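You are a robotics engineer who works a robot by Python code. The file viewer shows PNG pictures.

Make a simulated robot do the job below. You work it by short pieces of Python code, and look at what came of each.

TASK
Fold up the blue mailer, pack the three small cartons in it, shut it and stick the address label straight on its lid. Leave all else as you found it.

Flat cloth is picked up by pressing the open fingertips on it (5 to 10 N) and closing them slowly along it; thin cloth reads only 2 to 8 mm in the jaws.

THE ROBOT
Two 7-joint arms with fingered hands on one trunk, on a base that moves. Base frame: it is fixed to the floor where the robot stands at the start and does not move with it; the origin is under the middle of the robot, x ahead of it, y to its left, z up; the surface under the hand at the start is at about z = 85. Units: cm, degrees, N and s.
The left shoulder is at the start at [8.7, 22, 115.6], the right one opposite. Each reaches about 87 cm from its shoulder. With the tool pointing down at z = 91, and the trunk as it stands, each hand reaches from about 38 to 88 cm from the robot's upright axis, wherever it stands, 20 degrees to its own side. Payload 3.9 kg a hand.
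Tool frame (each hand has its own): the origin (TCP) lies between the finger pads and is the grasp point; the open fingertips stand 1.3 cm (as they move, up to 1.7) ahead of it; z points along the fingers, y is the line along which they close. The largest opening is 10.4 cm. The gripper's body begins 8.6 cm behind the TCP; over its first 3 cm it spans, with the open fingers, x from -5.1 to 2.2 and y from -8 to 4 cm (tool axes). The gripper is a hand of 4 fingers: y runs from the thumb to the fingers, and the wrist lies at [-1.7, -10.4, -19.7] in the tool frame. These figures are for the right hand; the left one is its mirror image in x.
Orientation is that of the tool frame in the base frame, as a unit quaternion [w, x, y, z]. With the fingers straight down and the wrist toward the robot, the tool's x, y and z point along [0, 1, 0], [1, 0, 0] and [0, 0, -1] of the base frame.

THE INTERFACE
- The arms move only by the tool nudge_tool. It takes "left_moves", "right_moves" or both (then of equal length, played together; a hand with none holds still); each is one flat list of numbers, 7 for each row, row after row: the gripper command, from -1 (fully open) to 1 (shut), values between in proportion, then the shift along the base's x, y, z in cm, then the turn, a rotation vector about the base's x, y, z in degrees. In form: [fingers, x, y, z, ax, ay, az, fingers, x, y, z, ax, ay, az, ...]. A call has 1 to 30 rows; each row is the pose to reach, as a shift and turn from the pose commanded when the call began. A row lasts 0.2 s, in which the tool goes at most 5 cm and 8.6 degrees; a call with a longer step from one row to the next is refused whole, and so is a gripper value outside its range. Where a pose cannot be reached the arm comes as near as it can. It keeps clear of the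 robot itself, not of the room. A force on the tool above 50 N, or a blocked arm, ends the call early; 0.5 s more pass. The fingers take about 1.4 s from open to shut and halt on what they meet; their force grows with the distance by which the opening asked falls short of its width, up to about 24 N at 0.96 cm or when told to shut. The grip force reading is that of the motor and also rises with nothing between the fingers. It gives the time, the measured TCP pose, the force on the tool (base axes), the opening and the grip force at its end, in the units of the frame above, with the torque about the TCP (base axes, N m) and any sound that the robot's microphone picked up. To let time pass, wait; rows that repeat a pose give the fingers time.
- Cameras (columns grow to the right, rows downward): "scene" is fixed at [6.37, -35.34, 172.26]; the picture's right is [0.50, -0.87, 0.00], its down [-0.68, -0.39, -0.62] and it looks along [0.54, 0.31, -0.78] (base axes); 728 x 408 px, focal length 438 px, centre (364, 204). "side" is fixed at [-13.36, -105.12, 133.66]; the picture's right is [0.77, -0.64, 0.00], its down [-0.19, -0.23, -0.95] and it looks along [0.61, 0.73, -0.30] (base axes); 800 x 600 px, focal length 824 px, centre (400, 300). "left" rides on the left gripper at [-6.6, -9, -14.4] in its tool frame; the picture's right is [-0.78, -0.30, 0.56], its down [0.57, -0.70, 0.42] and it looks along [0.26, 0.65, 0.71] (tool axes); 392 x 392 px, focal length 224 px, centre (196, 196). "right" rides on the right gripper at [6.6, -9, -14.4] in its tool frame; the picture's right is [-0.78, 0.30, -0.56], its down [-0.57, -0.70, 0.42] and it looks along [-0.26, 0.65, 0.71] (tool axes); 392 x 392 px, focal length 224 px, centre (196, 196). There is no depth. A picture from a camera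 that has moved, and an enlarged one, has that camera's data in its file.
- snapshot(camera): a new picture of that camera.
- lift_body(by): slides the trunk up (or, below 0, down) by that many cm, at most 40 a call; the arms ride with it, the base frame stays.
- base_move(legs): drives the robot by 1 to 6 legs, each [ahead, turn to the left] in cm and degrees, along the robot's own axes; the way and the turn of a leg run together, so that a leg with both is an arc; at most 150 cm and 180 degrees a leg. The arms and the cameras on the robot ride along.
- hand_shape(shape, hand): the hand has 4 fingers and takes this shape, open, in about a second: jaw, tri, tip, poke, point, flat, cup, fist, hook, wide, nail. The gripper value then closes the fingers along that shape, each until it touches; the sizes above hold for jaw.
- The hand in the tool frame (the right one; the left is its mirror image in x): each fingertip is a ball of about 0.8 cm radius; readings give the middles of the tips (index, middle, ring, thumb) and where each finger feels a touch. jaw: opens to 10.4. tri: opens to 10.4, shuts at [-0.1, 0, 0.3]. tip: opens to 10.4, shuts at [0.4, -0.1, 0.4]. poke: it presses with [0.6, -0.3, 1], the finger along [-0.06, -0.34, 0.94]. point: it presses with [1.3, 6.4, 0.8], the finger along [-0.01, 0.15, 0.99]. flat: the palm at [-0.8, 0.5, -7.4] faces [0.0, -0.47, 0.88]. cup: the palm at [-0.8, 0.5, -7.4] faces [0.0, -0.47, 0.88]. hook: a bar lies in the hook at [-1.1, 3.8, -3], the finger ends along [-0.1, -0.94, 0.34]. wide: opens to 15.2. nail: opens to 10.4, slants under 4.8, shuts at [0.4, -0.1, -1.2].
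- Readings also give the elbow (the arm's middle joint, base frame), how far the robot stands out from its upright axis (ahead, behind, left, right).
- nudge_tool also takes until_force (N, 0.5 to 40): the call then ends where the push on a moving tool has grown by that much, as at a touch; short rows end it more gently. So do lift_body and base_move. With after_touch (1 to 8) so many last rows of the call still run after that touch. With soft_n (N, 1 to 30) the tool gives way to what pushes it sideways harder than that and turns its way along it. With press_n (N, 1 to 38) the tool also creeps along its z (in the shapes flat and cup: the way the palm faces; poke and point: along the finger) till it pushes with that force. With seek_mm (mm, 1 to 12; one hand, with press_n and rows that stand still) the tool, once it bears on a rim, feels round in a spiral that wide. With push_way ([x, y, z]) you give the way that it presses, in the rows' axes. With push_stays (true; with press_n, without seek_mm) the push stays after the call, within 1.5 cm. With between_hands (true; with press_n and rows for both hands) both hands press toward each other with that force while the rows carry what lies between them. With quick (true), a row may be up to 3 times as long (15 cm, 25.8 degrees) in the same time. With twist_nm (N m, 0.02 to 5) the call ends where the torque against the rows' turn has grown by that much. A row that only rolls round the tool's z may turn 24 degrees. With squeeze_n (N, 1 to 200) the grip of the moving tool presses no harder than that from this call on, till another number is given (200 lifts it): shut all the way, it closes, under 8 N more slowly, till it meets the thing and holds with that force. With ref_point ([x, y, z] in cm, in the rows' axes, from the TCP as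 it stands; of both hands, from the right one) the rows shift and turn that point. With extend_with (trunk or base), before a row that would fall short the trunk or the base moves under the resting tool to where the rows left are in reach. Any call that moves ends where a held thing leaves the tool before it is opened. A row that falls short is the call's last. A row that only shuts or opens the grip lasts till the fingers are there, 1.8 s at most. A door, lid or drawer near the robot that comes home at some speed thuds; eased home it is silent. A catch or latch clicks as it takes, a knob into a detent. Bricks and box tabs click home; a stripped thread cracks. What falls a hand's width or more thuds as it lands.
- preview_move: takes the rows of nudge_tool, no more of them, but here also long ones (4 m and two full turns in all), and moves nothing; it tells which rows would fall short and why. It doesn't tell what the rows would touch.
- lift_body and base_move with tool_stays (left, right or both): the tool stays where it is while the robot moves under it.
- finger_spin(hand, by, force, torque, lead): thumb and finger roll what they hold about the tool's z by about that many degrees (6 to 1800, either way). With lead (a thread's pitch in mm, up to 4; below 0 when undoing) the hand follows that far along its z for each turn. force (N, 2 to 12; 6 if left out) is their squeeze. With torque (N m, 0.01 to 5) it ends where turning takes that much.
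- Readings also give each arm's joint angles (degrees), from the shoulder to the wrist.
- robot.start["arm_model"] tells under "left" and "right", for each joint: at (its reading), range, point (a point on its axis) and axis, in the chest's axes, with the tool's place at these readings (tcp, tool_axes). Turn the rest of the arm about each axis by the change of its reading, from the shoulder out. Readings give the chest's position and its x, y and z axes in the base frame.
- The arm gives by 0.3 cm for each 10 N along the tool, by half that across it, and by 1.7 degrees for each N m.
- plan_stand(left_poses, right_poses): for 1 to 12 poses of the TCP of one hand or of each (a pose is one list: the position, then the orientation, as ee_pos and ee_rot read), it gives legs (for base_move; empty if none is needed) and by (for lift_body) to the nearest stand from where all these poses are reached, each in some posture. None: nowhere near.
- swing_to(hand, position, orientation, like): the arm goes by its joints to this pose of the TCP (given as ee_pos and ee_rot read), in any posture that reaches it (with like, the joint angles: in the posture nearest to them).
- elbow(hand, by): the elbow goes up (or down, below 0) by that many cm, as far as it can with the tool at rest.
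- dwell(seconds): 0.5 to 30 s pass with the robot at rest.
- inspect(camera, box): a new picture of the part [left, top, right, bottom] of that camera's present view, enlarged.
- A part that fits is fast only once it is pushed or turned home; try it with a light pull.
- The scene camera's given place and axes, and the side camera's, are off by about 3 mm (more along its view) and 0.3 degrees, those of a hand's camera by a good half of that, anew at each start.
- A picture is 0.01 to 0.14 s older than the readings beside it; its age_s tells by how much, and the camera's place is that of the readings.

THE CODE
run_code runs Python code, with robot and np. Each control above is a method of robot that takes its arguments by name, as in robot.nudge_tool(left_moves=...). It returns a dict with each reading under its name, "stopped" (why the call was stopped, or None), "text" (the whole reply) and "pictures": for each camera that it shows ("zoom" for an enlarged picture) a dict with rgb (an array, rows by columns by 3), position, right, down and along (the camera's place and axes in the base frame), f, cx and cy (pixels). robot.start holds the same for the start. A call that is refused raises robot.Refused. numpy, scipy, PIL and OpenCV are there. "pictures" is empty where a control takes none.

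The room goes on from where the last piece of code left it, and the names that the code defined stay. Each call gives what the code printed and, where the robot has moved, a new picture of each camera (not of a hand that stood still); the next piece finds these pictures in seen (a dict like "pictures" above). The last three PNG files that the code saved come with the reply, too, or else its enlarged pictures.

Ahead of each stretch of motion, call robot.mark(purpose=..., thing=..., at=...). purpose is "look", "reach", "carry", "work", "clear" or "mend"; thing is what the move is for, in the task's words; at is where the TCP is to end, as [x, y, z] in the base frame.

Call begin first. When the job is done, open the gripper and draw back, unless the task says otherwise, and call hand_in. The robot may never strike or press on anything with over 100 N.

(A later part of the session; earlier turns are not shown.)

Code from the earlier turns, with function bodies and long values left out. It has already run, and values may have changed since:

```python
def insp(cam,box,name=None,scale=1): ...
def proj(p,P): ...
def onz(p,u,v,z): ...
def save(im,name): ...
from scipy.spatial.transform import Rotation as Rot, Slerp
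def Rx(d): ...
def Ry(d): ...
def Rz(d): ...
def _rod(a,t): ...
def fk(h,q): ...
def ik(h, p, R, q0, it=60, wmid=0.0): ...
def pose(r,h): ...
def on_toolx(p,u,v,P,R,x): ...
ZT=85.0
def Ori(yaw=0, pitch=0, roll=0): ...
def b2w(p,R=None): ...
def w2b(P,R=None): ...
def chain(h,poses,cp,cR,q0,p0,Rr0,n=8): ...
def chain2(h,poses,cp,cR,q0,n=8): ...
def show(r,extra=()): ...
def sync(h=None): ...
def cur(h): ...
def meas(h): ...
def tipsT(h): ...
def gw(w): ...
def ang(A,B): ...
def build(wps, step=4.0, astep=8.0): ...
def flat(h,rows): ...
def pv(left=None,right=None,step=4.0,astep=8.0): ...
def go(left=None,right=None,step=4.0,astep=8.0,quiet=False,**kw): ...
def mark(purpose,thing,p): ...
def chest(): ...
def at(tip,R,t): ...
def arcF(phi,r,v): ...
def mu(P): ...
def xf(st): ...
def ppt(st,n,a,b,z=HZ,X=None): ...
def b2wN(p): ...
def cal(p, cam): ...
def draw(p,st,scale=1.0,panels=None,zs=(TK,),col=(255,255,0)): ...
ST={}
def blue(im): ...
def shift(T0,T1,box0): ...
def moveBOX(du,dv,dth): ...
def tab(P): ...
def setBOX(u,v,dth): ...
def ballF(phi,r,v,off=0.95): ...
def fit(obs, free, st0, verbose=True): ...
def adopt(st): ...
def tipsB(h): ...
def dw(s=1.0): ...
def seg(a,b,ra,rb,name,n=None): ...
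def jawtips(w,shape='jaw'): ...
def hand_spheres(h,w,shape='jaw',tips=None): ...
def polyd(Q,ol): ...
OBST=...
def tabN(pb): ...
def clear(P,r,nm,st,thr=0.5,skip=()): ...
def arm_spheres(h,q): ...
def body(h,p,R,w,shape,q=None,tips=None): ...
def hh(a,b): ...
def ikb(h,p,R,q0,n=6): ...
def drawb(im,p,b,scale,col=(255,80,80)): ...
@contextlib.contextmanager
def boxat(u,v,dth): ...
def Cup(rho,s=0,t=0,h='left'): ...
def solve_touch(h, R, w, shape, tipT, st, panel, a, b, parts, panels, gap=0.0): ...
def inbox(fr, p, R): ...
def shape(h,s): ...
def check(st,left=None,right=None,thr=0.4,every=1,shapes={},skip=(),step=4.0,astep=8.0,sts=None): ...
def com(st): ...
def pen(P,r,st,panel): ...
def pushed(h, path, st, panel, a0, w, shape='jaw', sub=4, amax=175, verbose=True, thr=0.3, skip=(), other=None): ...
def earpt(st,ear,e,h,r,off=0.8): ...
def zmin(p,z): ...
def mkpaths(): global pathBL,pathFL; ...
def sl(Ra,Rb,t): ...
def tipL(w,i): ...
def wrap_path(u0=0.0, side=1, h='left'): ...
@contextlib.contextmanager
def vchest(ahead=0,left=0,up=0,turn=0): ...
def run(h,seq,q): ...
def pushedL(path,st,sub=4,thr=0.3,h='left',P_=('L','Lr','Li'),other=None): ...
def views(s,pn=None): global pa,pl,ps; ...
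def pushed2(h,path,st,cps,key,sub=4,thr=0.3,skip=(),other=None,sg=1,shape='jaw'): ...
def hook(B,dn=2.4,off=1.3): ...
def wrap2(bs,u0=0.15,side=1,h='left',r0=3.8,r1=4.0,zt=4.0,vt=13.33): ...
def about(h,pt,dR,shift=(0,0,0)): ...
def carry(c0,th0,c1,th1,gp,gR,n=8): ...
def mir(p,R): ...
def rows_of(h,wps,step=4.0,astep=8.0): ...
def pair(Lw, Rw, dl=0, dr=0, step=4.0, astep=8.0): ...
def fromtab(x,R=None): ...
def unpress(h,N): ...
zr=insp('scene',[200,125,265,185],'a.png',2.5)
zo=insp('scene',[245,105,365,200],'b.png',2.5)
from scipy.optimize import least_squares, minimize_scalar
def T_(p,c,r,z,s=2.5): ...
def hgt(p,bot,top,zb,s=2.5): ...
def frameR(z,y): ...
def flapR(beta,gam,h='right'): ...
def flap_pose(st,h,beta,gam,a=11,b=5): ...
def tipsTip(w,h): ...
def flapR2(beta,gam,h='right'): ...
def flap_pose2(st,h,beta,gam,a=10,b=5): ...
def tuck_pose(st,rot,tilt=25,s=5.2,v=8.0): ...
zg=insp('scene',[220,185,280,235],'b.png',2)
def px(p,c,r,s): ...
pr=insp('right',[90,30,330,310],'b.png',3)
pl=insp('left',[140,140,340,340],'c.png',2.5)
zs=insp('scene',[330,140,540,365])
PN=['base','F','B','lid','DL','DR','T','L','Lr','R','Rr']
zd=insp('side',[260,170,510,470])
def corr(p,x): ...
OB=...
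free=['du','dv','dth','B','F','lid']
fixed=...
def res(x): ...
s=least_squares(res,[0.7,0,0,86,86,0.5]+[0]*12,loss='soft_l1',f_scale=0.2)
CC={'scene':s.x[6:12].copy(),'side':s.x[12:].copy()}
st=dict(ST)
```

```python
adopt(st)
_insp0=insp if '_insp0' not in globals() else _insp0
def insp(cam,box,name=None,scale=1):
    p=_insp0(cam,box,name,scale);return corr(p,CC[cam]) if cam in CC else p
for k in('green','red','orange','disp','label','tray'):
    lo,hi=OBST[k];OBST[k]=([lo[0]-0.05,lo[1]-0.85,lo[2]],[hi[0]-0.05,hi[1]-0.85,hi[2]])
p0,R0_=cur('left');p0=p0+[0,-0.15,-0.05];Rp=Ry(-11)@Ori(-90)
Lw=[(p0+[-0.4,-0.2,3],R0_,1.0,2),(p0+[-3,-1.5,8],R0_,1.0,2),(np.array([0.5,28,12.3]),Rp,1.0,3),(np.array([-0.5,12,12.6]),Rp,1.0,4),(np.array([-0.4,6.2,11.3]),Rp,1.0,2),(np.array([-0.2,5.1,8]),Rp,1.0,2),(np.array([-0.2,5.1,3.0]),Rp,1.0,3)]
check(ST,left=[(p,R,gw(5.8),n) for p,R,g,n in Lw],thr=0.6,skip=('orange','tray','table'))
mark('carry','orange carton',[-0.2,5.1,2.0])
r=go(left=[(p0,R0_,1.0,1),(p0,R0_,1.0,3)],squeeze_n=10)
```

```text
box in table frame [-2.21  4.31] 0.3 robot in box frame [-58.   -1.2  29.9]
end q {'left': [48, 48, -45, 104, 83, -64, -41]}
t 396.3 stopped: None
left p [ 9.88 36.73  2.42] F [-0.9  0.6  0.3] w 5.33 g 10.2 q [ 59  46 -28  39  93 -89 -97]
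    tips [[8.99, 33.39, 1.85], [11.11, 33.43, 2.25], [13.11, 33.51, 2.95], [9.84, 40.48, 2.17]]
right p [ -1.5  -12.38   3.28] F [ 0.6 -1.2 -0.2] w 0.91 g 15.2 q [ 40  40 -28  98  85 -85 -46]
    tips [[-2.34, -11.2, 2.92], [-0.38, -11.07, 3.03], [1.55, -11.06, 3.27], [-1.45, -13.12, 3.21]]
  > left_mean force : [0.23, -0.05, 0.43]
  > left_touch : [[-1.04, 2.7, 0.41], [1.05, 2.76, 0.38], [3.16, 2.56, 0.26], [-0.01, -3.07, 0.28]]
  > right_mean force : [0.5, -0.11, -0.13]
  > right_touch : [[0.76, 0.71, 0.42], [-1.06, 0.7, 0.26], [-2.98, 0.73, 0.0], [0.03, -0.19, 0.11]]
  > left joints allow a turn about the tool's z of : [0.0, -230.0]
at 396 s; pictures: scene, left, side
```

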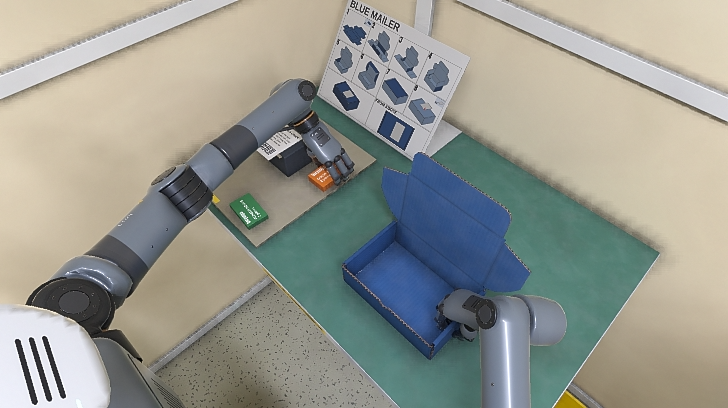

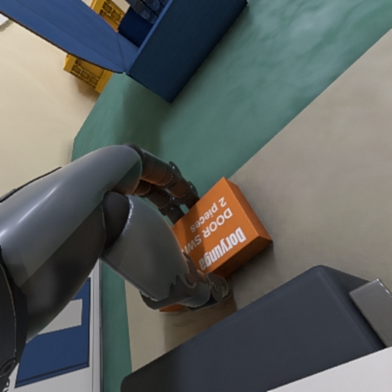

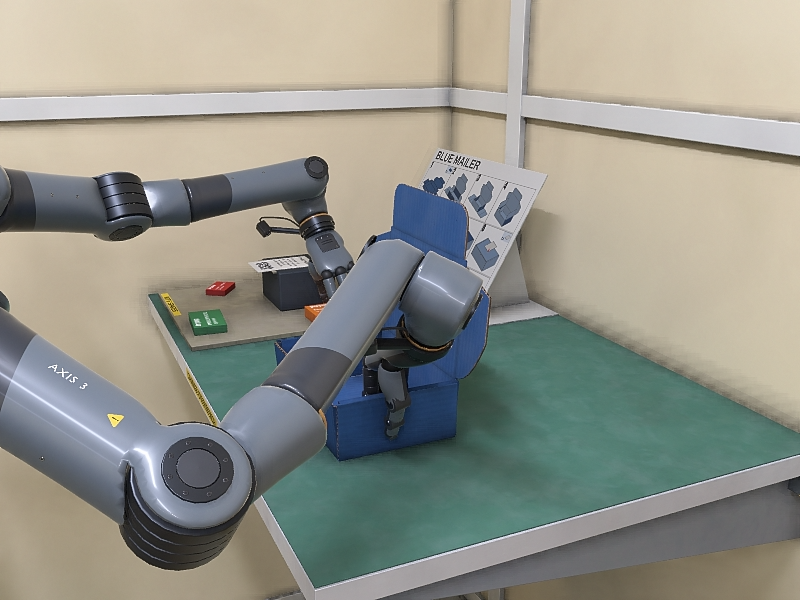

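```python
r=go(left=Lw)
if not r['stopped']:
    r=go(left=[(np.array([-0.2,5.1,1.85]),Rp,1.0,3)],until_force=2.5)
```

```text
t 400.7 stopped: None
left p [-0.16  5.15  3.03] F [ 0.7 -0.1 -0.7] w 5.22 g 10.6 q [ 44  45 -41 103  80 -68 -42]
    tips [[-1.0, 1.9, 2.51], [0.97, 1.93, 2.97], [2.96, 1.93, 3.62], [-0.15, 8.9, 2.8]]
right p [ -1.52 -12.37   3.28] F [ 0.4  0.6 -0.1] w 0.9 g 15.3 q [ 40  40 -28  98  84 -85 -46]
    tips [[-2.36, -11.18, 2.92], [-0.4, -11.06, 3.03], [1.49, -11.01, 3.19], [-1.47, -13.1, 3.21]]
  > left_touch : [[-0.97, 2.64, 0.41], [1.08, 2.54, 0.28], [3.22, 2.63, 0.15], [0.08, -3.18, 0.23]]
  > right_touch : [[0.82, 0.71, 0.39], [-1.05, 0.72, 0.31], [-2.92, 0.76, 0.08], [-0.03, -0.15, 0.1]]
  > left joints allow a turn about the tool's z of : [150.0, -160.0]
t 401.6 stopped: None
left p [-0.1   5.22  2.02] F [ 0.7 -0.5  0.7] w 5.21 g 10.0 q [ 44  44 -41 103  79 -67 -43]
    tips [[-0.94, 1.97, 1.5], [1.03, 2.0, 1.96], [3.04, 2.05, 2.56], [-0.09, 8.96, 1.79]]
right p [ -1.52 -12.37   3.28] F [ 0.8  0.6 -0.6] w 0.9 g 15.1 q [ 40  40 -28  98  84 -85 -46]
    tips [[-2.36, -11.18, 2.92], [-0.4, -11.06, 3.03], [1.49, -11.01, 3.19], [-1.47, -13.1, 3.21]]
  > left_touch : [[-1.04, 2.71, 0.4], [1.04, 2.58, 0.25], [3.2, 2.59, 0.13], [0.09, -3.25, 0.32]]
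  > right_touch : [[0.85, 0.7, 0.41], [-1.1, 0.68, 0.32], [-3.09, 0.68, 0.05], [0.02, -0.11, 0.16]]
  > left joints allow a turn about the tool's z of : [150.0, -160.0]
at 402 s; pictures: scene, left, side
```

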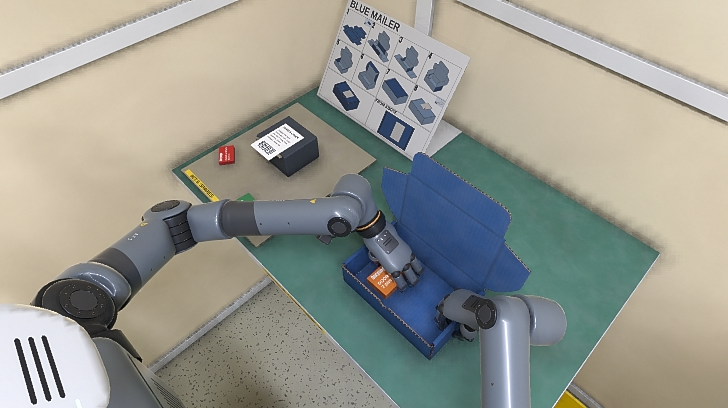

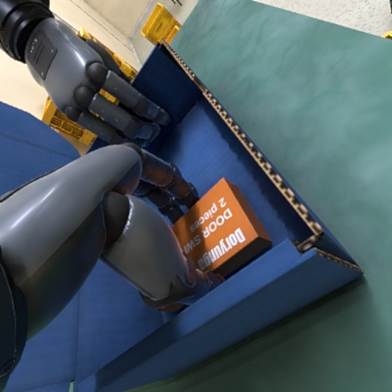

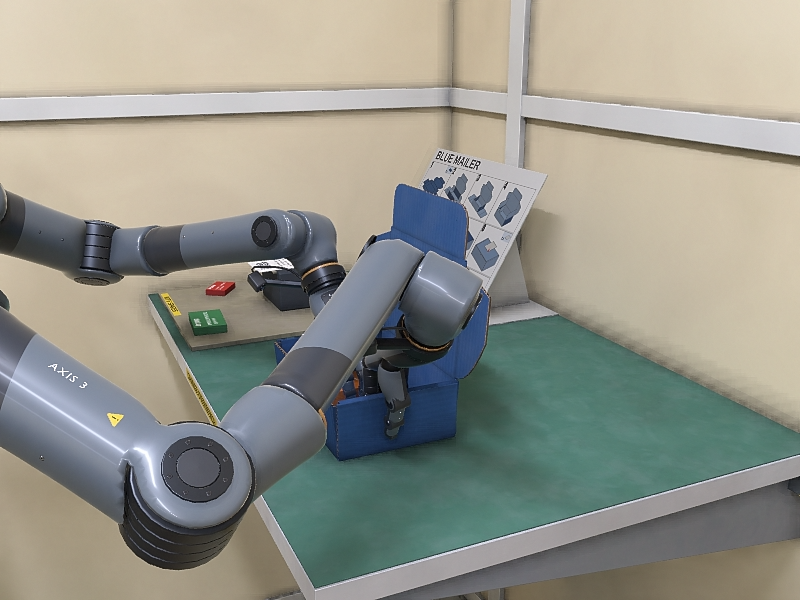

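```python
zgc=corr(zg,CC['scene']);zrc=corr(zr,CC['scene'])
G=np.array([T_(zgc,*c,2.15,2) for c in((388,306),(692,680),(1019,485),(710,125))]);print(G.round(2),G.mean(0))
RD=np.array([T_(zrc,*c,1.9) for c in((676,637),(932,604),(930,344),(682,375))]);print(RD.round(2),RD.mean(0))
gc=G.mean(0);e=(G[2]-G[1])+(G[3]-G[0]);gy=np.degrees(np.arctan2(e[1],e[0]));print(gy)
pg,Rg=fromtab(np.array([gc[0],gc[1]-0.5,2.1]),Ori(gy))
p0,_=cur('left');g=gw(6.7)
Lw=[(p0+[0,0,0.1],Rp,g,1),(p0+[0,0,0.1],Rp,g,1),(p0+[0,-0.1,4],Rp,g,2),(np.array([-1,6,11]),Rp,g,2),(np.array([-4,14,13]),sl(Rp,Rg,0.25),g,3),(pg+[1.5,-6,8],sl(Rp,Rg,0.85),gw(7.1),7),(pg+[0,0,4],Rg,gw(7.1),3),(pg,Rg,gw(7.1),3)]
check(ST,left=Lw,thr=0.3,skip=('orange','base'));r=pv(left=Lw)
```

```text
[[-16.64  51.03   2.15]
 [-17.42  42.13   2.15]
 [-11.9   41.64   2.15]
 [-11.09  50.54   2.15]] [-14.26123003  46.33273192   2.15      ]
[[-10.6   64.98   1.9 ]
 [ -7.33  62.76   1.9 ]
 [ -4.03  67.65   1.9 ]
 [ -7.29  69.86   1.9 ]] [-7.31282394 66.31309122  1.9       ]
-5.060177582901409
21.5 ('left', [-11.9, 41.6, 2.8], {('thumb3', 'green'): 0.2})
22.0 ('left', [-11.9, 41.6, 2.1], {('middle3', 'tray'): 0.2, ('index3', 'tray'): 0.3, ('thumb3', 'green'): 0.2})
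end q {'left': [-27, 71, 14, 126, 59, -54, 20]}
22 rows: every row is in reach
at 402 s; pictures: scene, side
```

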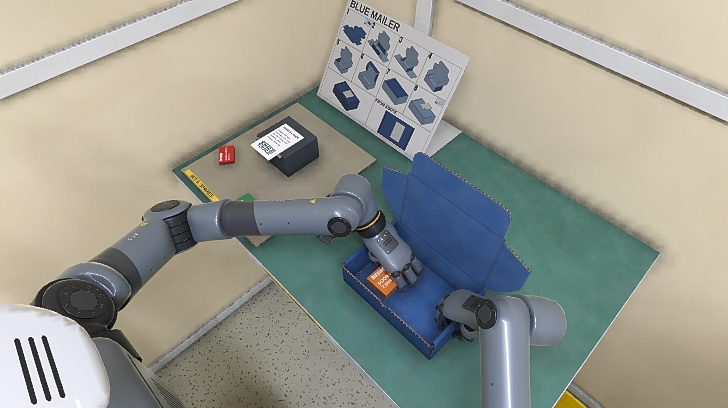

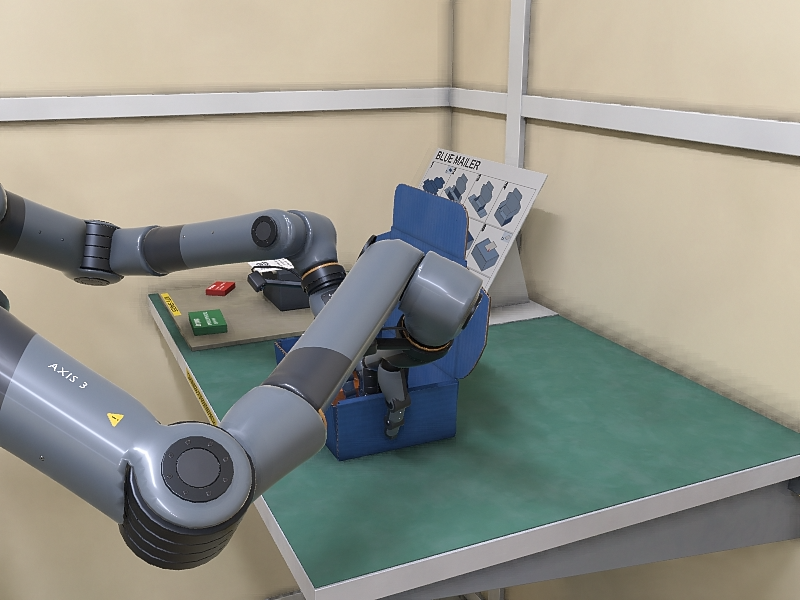

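```python
mark('reach','green carton',pg)
Lw=Lw[:-3]+[(pg+[1.5,-6,8],sl(Rp,Rg,0.85),gw(7.4),7),(pg+[0,0,4],Rg,gw(7.4),3),(pg,Rg,gw(7.4),3)]
r=go(left=Lw)
print(tabN(tipsB('left')).round(2))
pl=insp('left',[120,120,360,360],'c.png',2.5)
```

```text
t 406.4 stopped: None
left p [-11.78  41.69   2.11] F [0.4 1.2 1.2] w 7.25 g 0.0 q [-25  68  15 126  58 -57  18]
    tips [[-7.56, 40.28, 1.69], [-7.27, 42.38, 1.71], [-6.9, 44.58, 2.02], [-16.28, 42.09, 1.8]]
right p [ -1.52 -12.37   3.29] F [-0.   1.2  0.3] w 0.82 g 14.7 q [ 40  41 -28  98  85 -86 -46]
    tips [[-2.36, -11.18, 2.93], [-0.4, -11.12, 2.86], [1.49, -11.01, 3.2], [-1.47, -13.1, 3.22]]
  > left_touch : [None, [1.39, 4.35, 1.27], None, None]
  > right_touch : [[0.8, 0.77, 0.4], [-1.04, 0.69, 0.32], [-3.0, 0.63, 0.12], [-0.04, -0.21, 0.14]]
  > left joints allow a turn about the tool's z of : [200.0, -130.0]
[[ -9.96  44.56   1.69]
 [ -9.68  46.65   1.71]
 [ -9.33  48.86   2.02]
 [-18.69  46.32   1.8 ]]
at 406 s; pictures: scene, left, side, c.png
```

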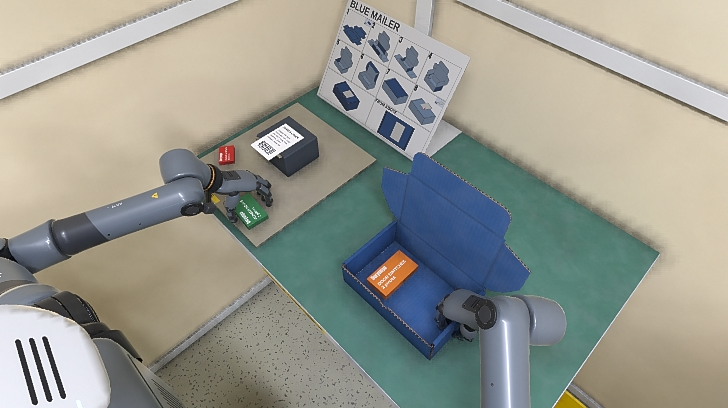

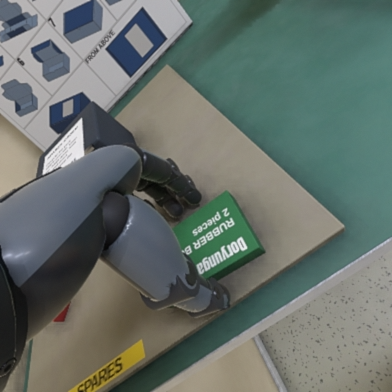

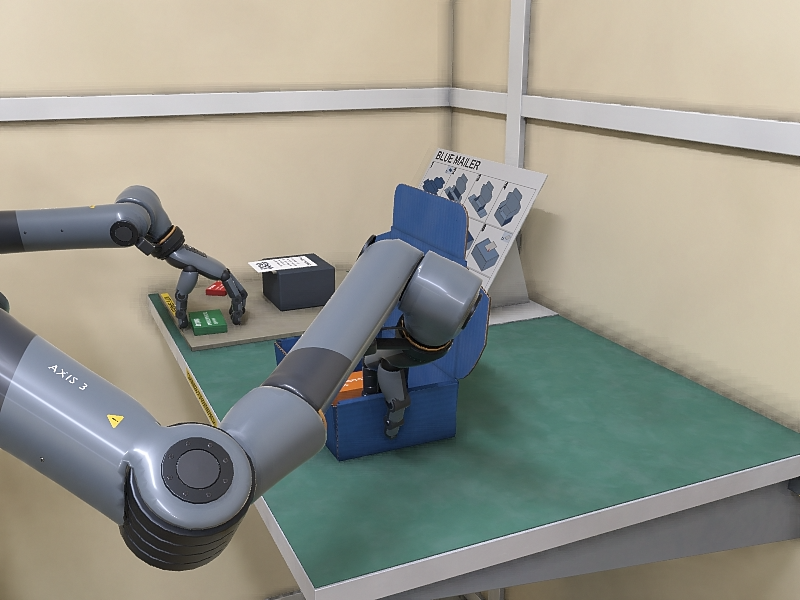

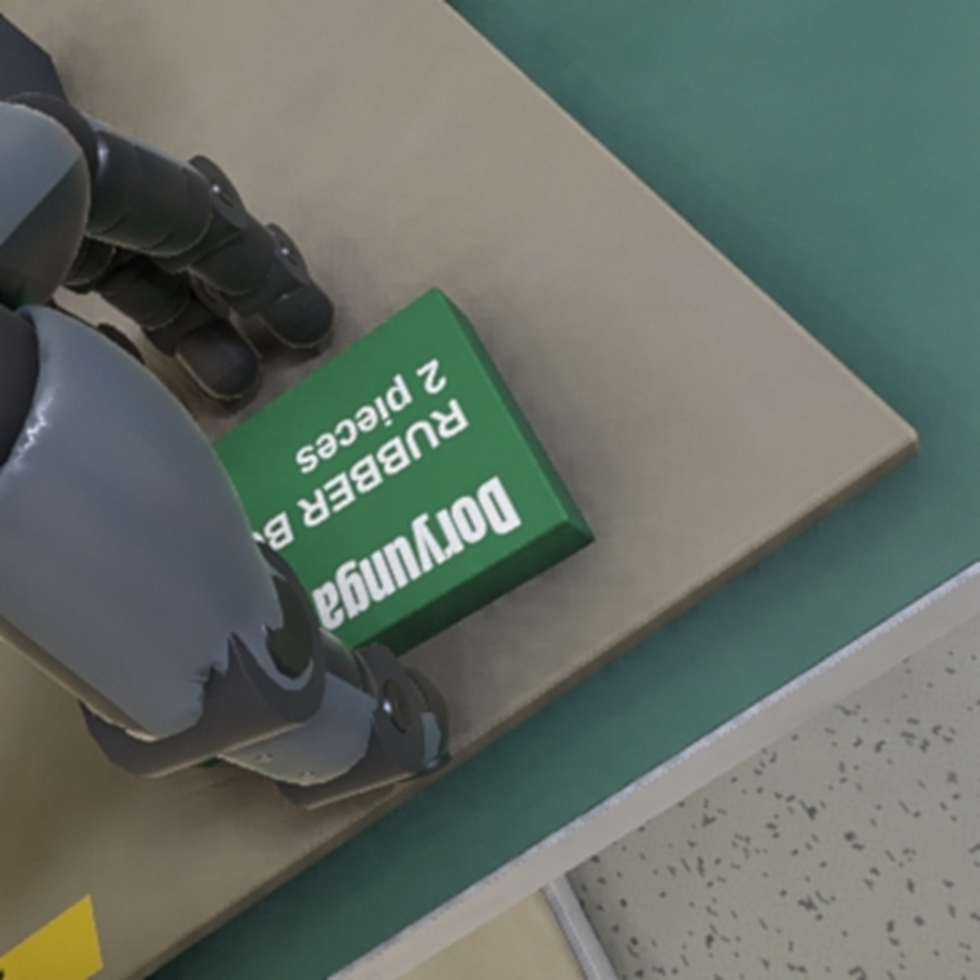

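```python
gq=[T_(pl,*c,2.25,2.5) for c in((571,516),(435,287))];print(np.round(gq,2))
pm=tabN(meas('left')[0]);ev=Rz(gy)@[0,1,0];gcen=(gq[0]+gq[1])/2+4.5*ev;off=Rz(gy).T@(gcen-pm);print('carton centre from TCP',off.round(2))
zs=insp('scene',[355,240,430,310],'a.png',2)
p0,Rg=cur('left');p0=p0+[np.clip(off[0],-.4,.4),0,0.1];Rp=Ori(0)
tv=-2.9-off[1]
Lw=[(p0+[0.3,-0.5,3],Rg,1.0,2),(p0+[2,-5,8],Rg,1.0,2),(np.array([-5,24,12.3]),Rp,1.0,4),(np.array([-1,8,12.4]),Rp,1.0,4),(np.array([0,tv+1.2,11.3]),Rp,1.0,3),(np.array([0.2,tv,8]),Rp,1.0,2),(np.array([0.2,tv,2.6]),Rp,1.0,3)]
check(ST,left=[(p,R,gw(5.6),n) for p,R,g,n in Lw],thr=0.6,skip=('green','tray','table'))
mark('carry','green carton',[0.2,tv,1.7])
r=go(left=[(p0,Rg,1.0,1),(p0,Rg,1.0,3)],squeeze_n=10)
```

```text
[[-17.53  42.08   2.25]
 [-12.07  41.7    2.25]]
carton centre from TCP [-0.26  0.41  0.14]
end q {'left': [68, 38, -77, 106, 36, -79, 87]}
t 407.7 stopped: None
left p [-12.09  41.59   2.21] F [-0.7  0.6  0. ] w 5.34 g 10.2 q [-26  68  15 126  58 -57  18]
    tips [[-8.84, 40.25, 1.81], [-8.62, 42.33, 1.81], [-8.72, 44.48, 2.03], [-15.69, 41.93, 1.94]]
right p [ -1.53 -12.37   3.29] F [-0.4 -0.3  0.7] w 0.82 g 14.5 q [ 40  41 -28  98  85 -86 -46]
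    tips [[-2.37, -11.19, 2.93], [-0.46, -11.15, 3.05], [1.48, -11.01, 3.2], [-1.49, -13.1, 3.07]]
  > left_mean force : [-0.09, -0.04, -0.03]
  > left_touch : [[-0.99, 2.71, 0.42], None, [3.15, 2.44, 0.12], [-0.06, -2.91, 0.29]]
  > right_mean force : [0.15, 0.26, 0.16]
  > right_touch : [[0.8, 0.75, 0.41], [-1.08, 0.66, 0.27], [-3.06, 0.59, 0.07], [0.04, -0.25, 0.18]]
  > left joints allow a turn about the tool's z of : [200.0, -130.0]
at 408 s; pictures: scene, left, side, a.png
```

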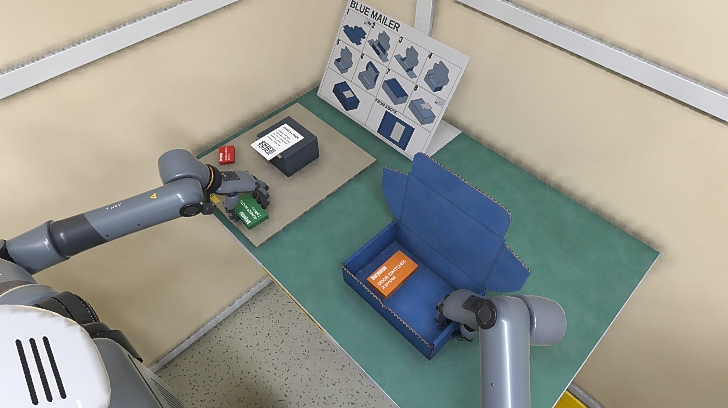

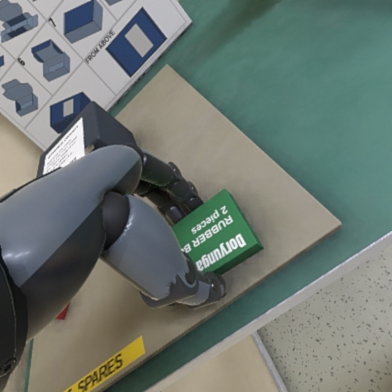

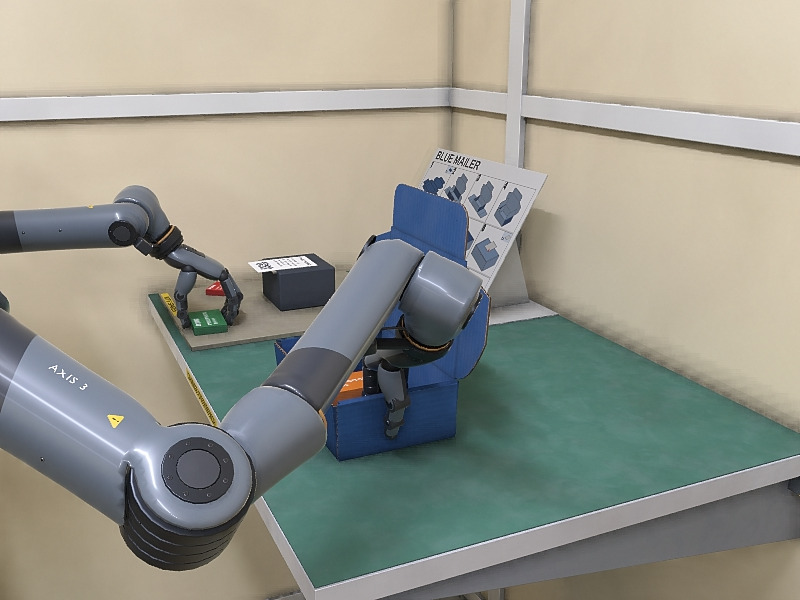

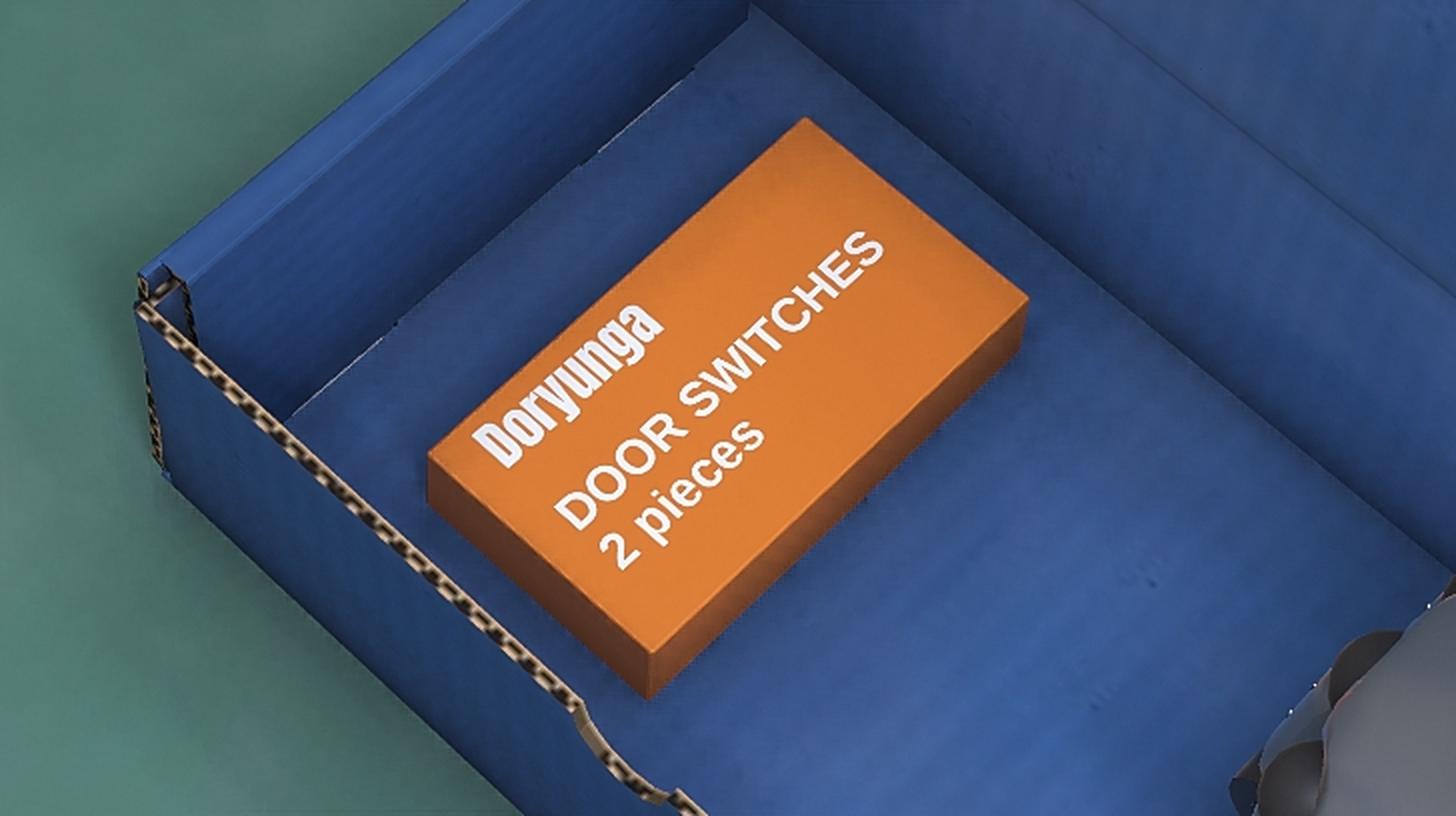

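```python
def B_(p,c,r,z,s): return w2b(onz(p,(c+0.5)/s-0.5,(r+0.5)/s-0.5,ZT+z))
O=np.array([B_(zs,*c,2.15,2) for c in((428,453),(652,651),(1029,298),(806,116))]);print(O.round(2),O.mean(0))
tv=-2.7-off[1]
Lw=Lw[:4]+[(np.array([0,tv+1.4,11.0]),Rp,1.0,3),(np.array([0.2,tv+0.3,7]),Rp,1.0,2),(np.array([0.2,tv,4.2]),Rp,1.0,2),(np.array([0.2,tv,2.6]),Rp,1.0,1)]
r=go(left=Lw)
if not r['stopped']:
    r=go(left=[(np.array([0.2,tv,1.55]),Rp,1.0,3)],until_force=2.5)
```

```text
[[-4.87  8.27  2.15]
 [-4.84  2.55  2.15]
 [ 5.61  2.51  2.15]
 [ 5.61  8.25  2.15]] [0.37780336 5.39539335 2.15      ]
t 412.3 stopped: None
left p [ 0.18 -3.23  2.55] F [0.  0.  0.5] w 4.98 g 10.0 q [ 55  31 -64 104  27 -86  77]
    tips [[3.54, -4.26, 2.14], [3.52, -2.09, 2.24], [3.37, -0.05, 2.52], [-3.32, -3.28, 2.22]]
right p [ -1.5  -12.38   3.28] F [-0.6 -1.2  0.6] w 0.82 g 15.7 q [ 40  41 -28  98  85 -86 -46]
    tips [[-2.34, -11.2, 2.92], [-0.43, -11.16, 3.04], [1.51, -11.02, 3.19], [-1.46, -13.11, 3.06]]
  > left_touch : [[-1.01, 2.71, 0.34], [1.06, 2.67, 0.27], [3.25, 2.58, 0.02], [0.01, -2.78, 0.34]]
  > right_touch : [[0.74, 0.67, 0.38], [-1.09, 0.67, 0.27], [-2.95, 0.53, 0.03], [0.06, -0.34, 0.2]]
  > left joints allow a turn about the tool's z of : [160.0, -70.0]
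t 413.3 stopped: None
left p [ 0.19 -3.06  1.65] F [ 0.1 -0.8  1.6] w 4.98 g 9.8 q [ 54  31 -64 104  26 -85  77]
    tips [[3.34, -4.07, 1.25], [3.52, -1.92, 1.33], [3.37, 0.12, 1.62], [-3.31, -3.12, 1.32]]
right p [ -1.64 -12.35   3.33] F [ 0.1  0.5 -0.6] w 0.82 g 14.8 q [ 40  40 -28  98  85 -86 -46]
    tips [[-2.48, -11.17, 2.97], [-0.57, -11.13, 3.09], [1.37, -10.99, 3.24], [-1.6, -13.07, 3.11]]
  > left_touch : [[-0.93, 2.77, 0.53], [1.11, 2.73, 0.3], [3.2, 2.71, -0.05], [0.07, -2.8, 0.29]]
  > right_touch : [[0.83, 0.73, 0.4], [-1.08, 0.65, 0.32], [-3.07, 0.62, 0.08], [-0.01, -0.29, 0.22]]
  > left joints allow a turn about the tool's z of : [160.0, -50.0]
at 413 s; pictures: scene, left, side
```

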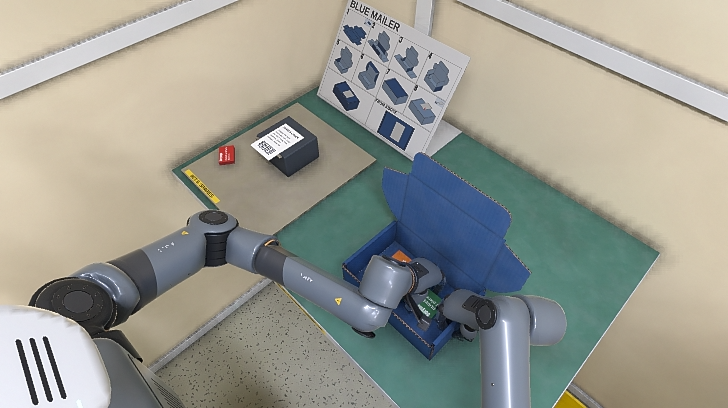

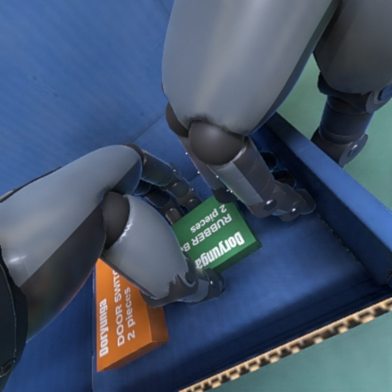

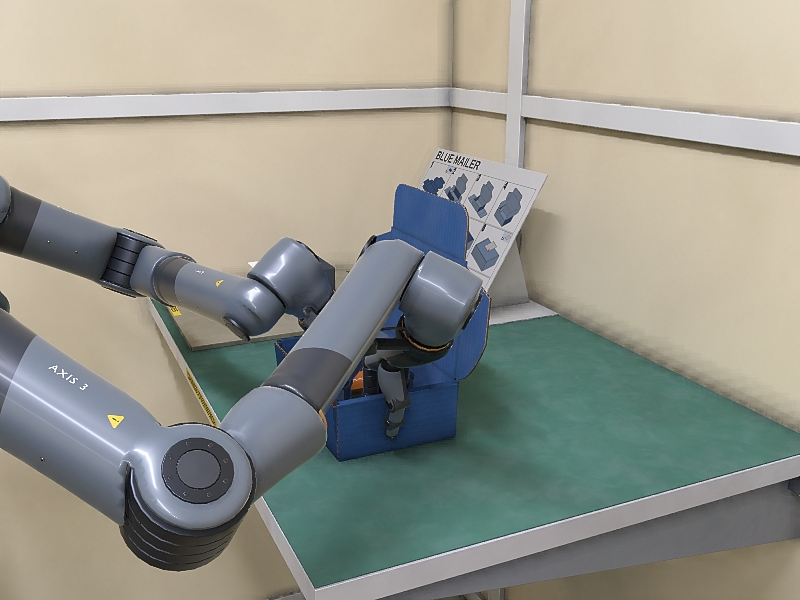

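```python
zw=insp('scene',[130,120,330,330],'a.png',2)
zw2=insp('side',[120,200,480,360],'b.png',1.7)
```

```text
at 413 s; pictures: a.png, b.png
```

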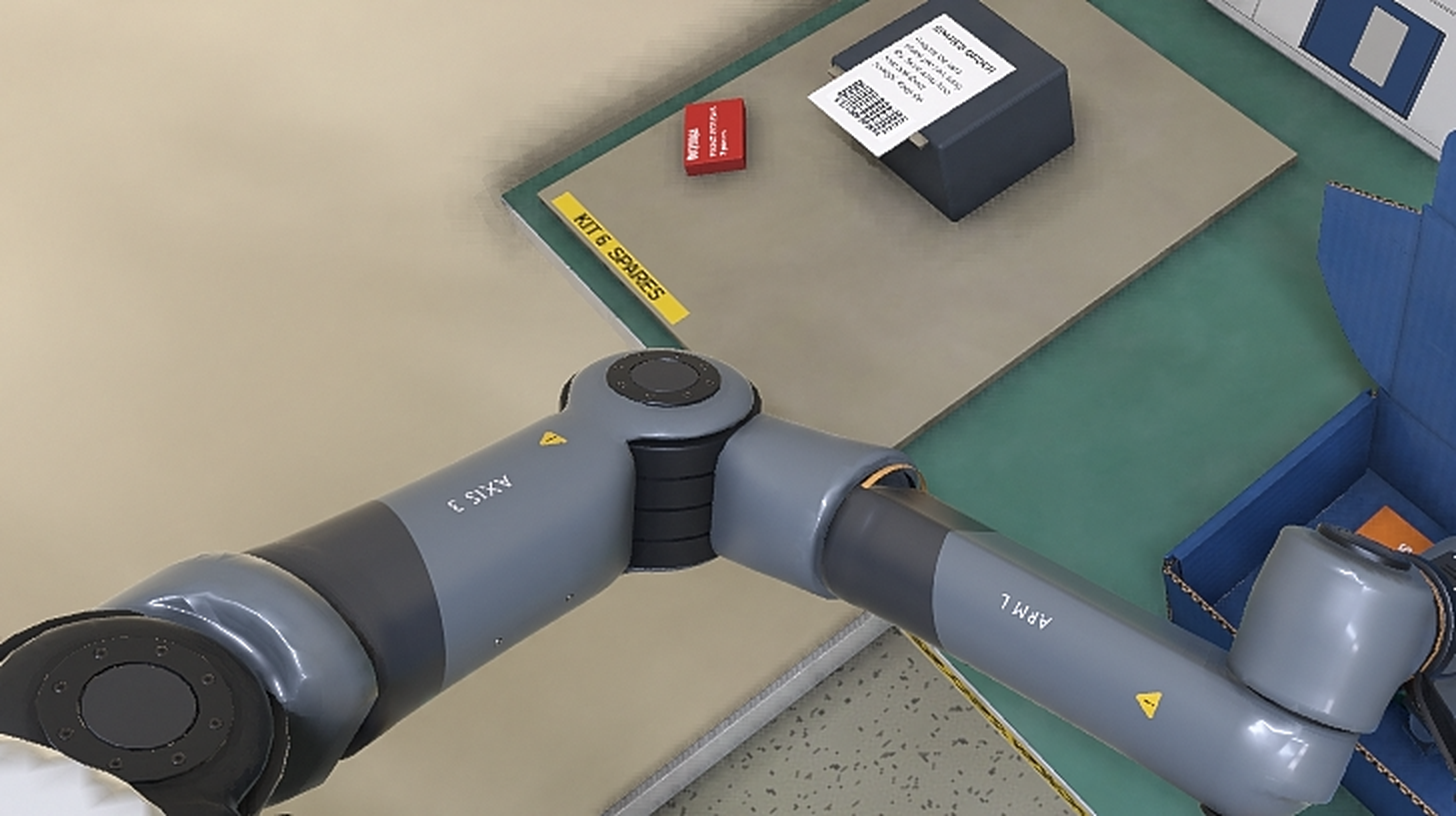

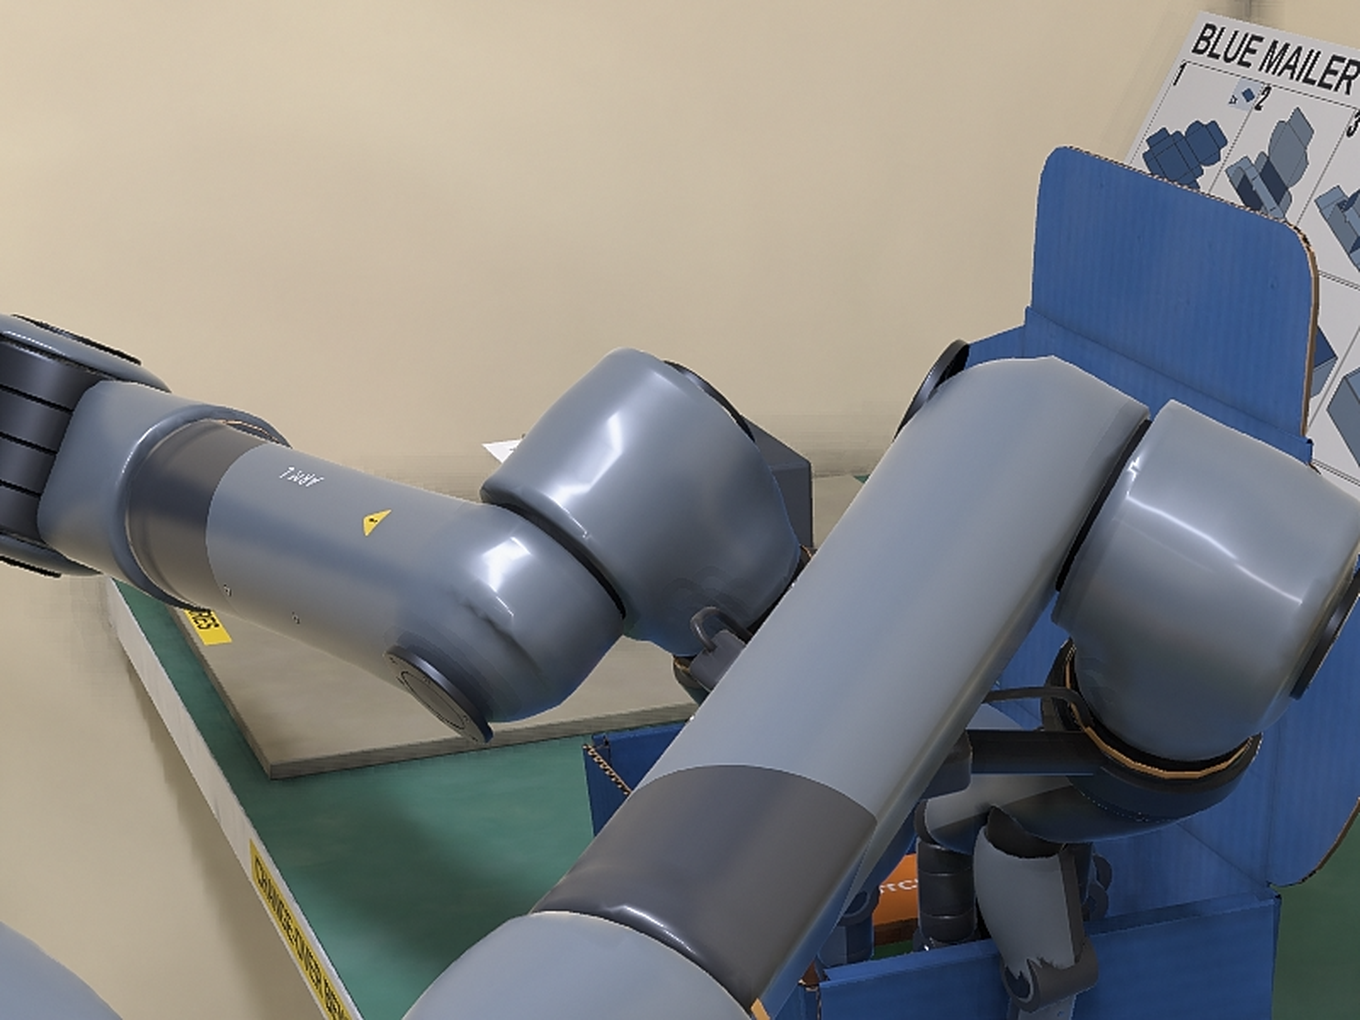

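```python
print('skirting foot',[T_(zw,*c,-85,2).round(1) for c in((648,812),(895,628))],'table edge',[T_(zw,*c,0,2).round(1) for c in((502,195),(836,2))])
OBST['wallL']=([-150,73.8,-90],[60,90,200])
rc=RD.mean(0);OBST['green']=([0,0,-9],[0,0,-9]);OBST['orange']=([0,0,-9],[0,0,-9])
p0,Rp=cur('left');g=gw(6.8)
for yw in(56,):
    Rr=Ori(yw);pr_,Rr=fromtab(np.array([rc[0],rc[1],2.15])+Rz(yw)@[0,-0.1,0],Rr)
    Lw=[(p0+[0,0,0.1],Rp,g,1),(p0+[0,0,0.1],Rp,g,1),(p0+[0,0.5,4],Rp,g,2),(np.array([-1,0,11]),Rp,g,2),(np.array([-4,10,13.3]),Rp,g,3),(pr_+[-7,-22,11.5],sl(Rp,Rr,0.55),gw(7.2),8),(pr_+[-2,-5,9.5],sl(Rp,Rr,0.95),gw(7.2),5),(pr_+[0,-0.3,4],Rr,gw(7.2),3)]
    check(ST,left=Lw+[(pr_,Rr,gw(7.2),3)],thr=0.9,skip=('red','base','tray','table'));r=pv(left=Lw+[(pr_,Rr,gw(7.2),3)])
```

```text
skirting foot [array([-35.3,  74.1, -85. ]), array([ -3.7,  73.1, -85. ])] table edge [array([-20.5,  73.3,   0. ]), array([ 7.8, 73.3,  0. ])]
13.0 ('left', 'IK', np.float64(0.6))
13.5 ('left', 'IK', np.float64(0.9))
14.0 ('left', 'IK', np.float64(1.1))
14.5 ('left', 'IK', np.float64(1.2))
15.0 ('left', 'IK', np.float64(1.1))
15.5 ('left', 'IK', np.float64(1.0))
16.0 ('left', 'IK', np.float64(0.7))
16.5 ('left', 'IK', np.float64(0.3))
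25.0 ('left', [-4.7, 61.7, 6.2], {('ring1', 'wallL'): 0.7, ('ring2', 'wallL'): 0.7})
25.5 ('left', [-4.7, 61.7, 5.5], {('ring1', 'wallL'): 0.7, ('ring2', 'wallL'): 0.7})
26.0 ('left', [-4.7, 61.8, 4.8], {('ring1', 'wallL'): 0.6, ('ring2', 'wallL'): 0.6})
26.5 ('left', [-4.7, 61.8, 4.2], {('ring3', 'wallL'): 0.9, ('ring1', 'wallL'): 0.6, ('ring2', 'wallL'): 0.6})
27.0 ('left', [-4.7, 61.9, 3.5], {('ring3', 'wallL'): 0.8, ('ring1', 'wallL'): 0.5, ('ring2', 'wallL'): 0.5})
27.5 ('left', [-4.7, 61.9, 2.8], {('ring3', 'wallL'): 0.8, ('ring1', 'wallL'): 0.5, ('ring2', 'wallL'): 0.5})
28.0 ('left', [-4.7, 62.0, 2.2], {('ring3', 'wallL'): 0.7, ('ring1', 'wallL'): 0.4, ('ring2', 'wallL'): 0.4})
end q {'left': [27, 97, -52, 94, 55, -52, 84]}
28 rows: every row is in reach
at 413 s; pictures: scene, side
```

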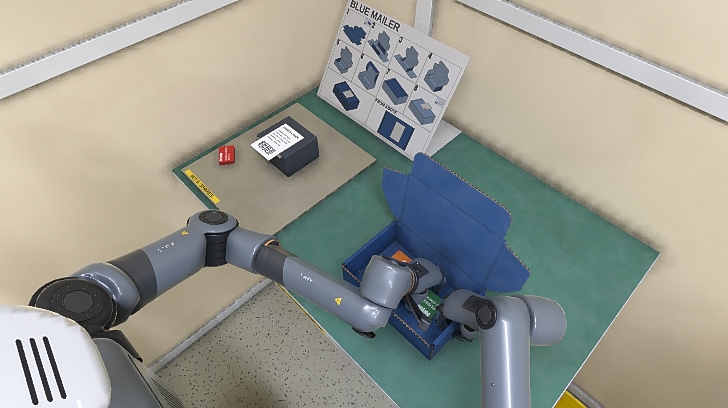

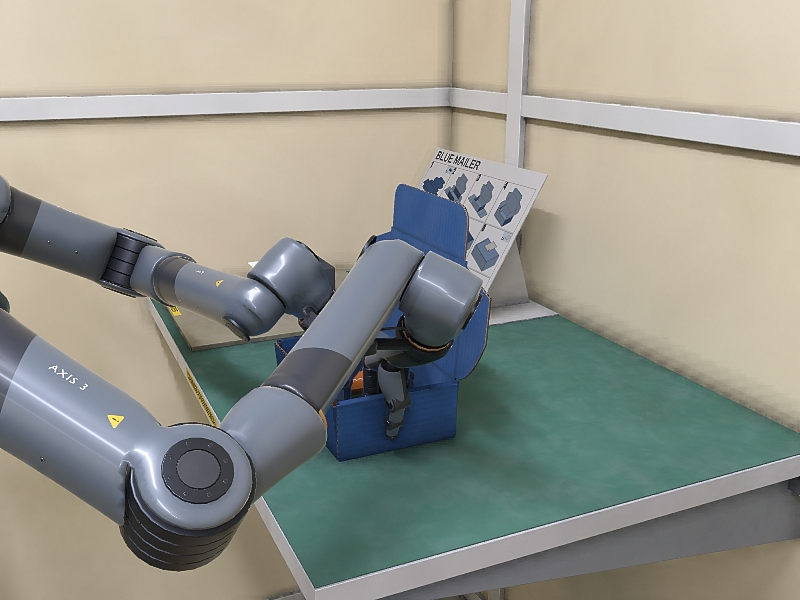

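```python
Lw=[(p0+[0,0,0.1],Rp,g,1),(p0+[0,0,0.1],Rp,g,1),(p0+[0,0.5,4],Rp,g,2),(np.array([-1,0,11]),Rp,g,2),(np.array([-3,10,13.3]),Rp,g,3),(pr_+[-1,-22,11.5],sl(Rp,Rr,0.3),gw(7.1),8),(pr_+[-1.5,-5,10],sl(Rp,Rr,0.85),gw(7.1),5),(pr_+[0,-0.7,3.6],Rr,gw(7.1),3)]
check(ST,left=Lw,thr=0.7,skip=('red','base','tray','table'))
mark('reach','red carton',pr_)
r=go(left=Lw)
pl=insp('left',[100,100,392,392],'c.png',3)
```

```text
end q {'left': [37, 102, -60, 97, 60, -54, 83]}
t 418.8 stopped: None
left p [-4.72 61.29  5.73] F [-0.3  0.4  0.8] w 7.01 g 0.0 q [  5  77  -8  93  43 -72  68]
    tips [[-1.48, 64.11, 5.37], [-3.2, 65.49, 5.37], [-5.04, 66.68, 5.78], [-7.23, 57.67, 5.38]]
right p [ -1.66 -12.23   3.4 ] F [ 0.2 -0.1  0.2] w 0.83 g 14.6 q [ 40  40 -28  98  84 -85 -46]
    tips [[-2.49, -11.04, 3.04], [-0.6, -10.94, 3.14], [1.36, -10.87, 3.31], [-1.63, -13.09, 3.25]]
  > right_touch : [[0.8, 0.73, 0.37], [-1.06, 0.64, 0.32], [-3.02, 0.72, 0.15], [0.01, -0.17, 0.09]]
  > left joints allow a turn about the tool's z of : [110.0, -100.0]
at 419 s; pictures: scene, left, side, c.png
```

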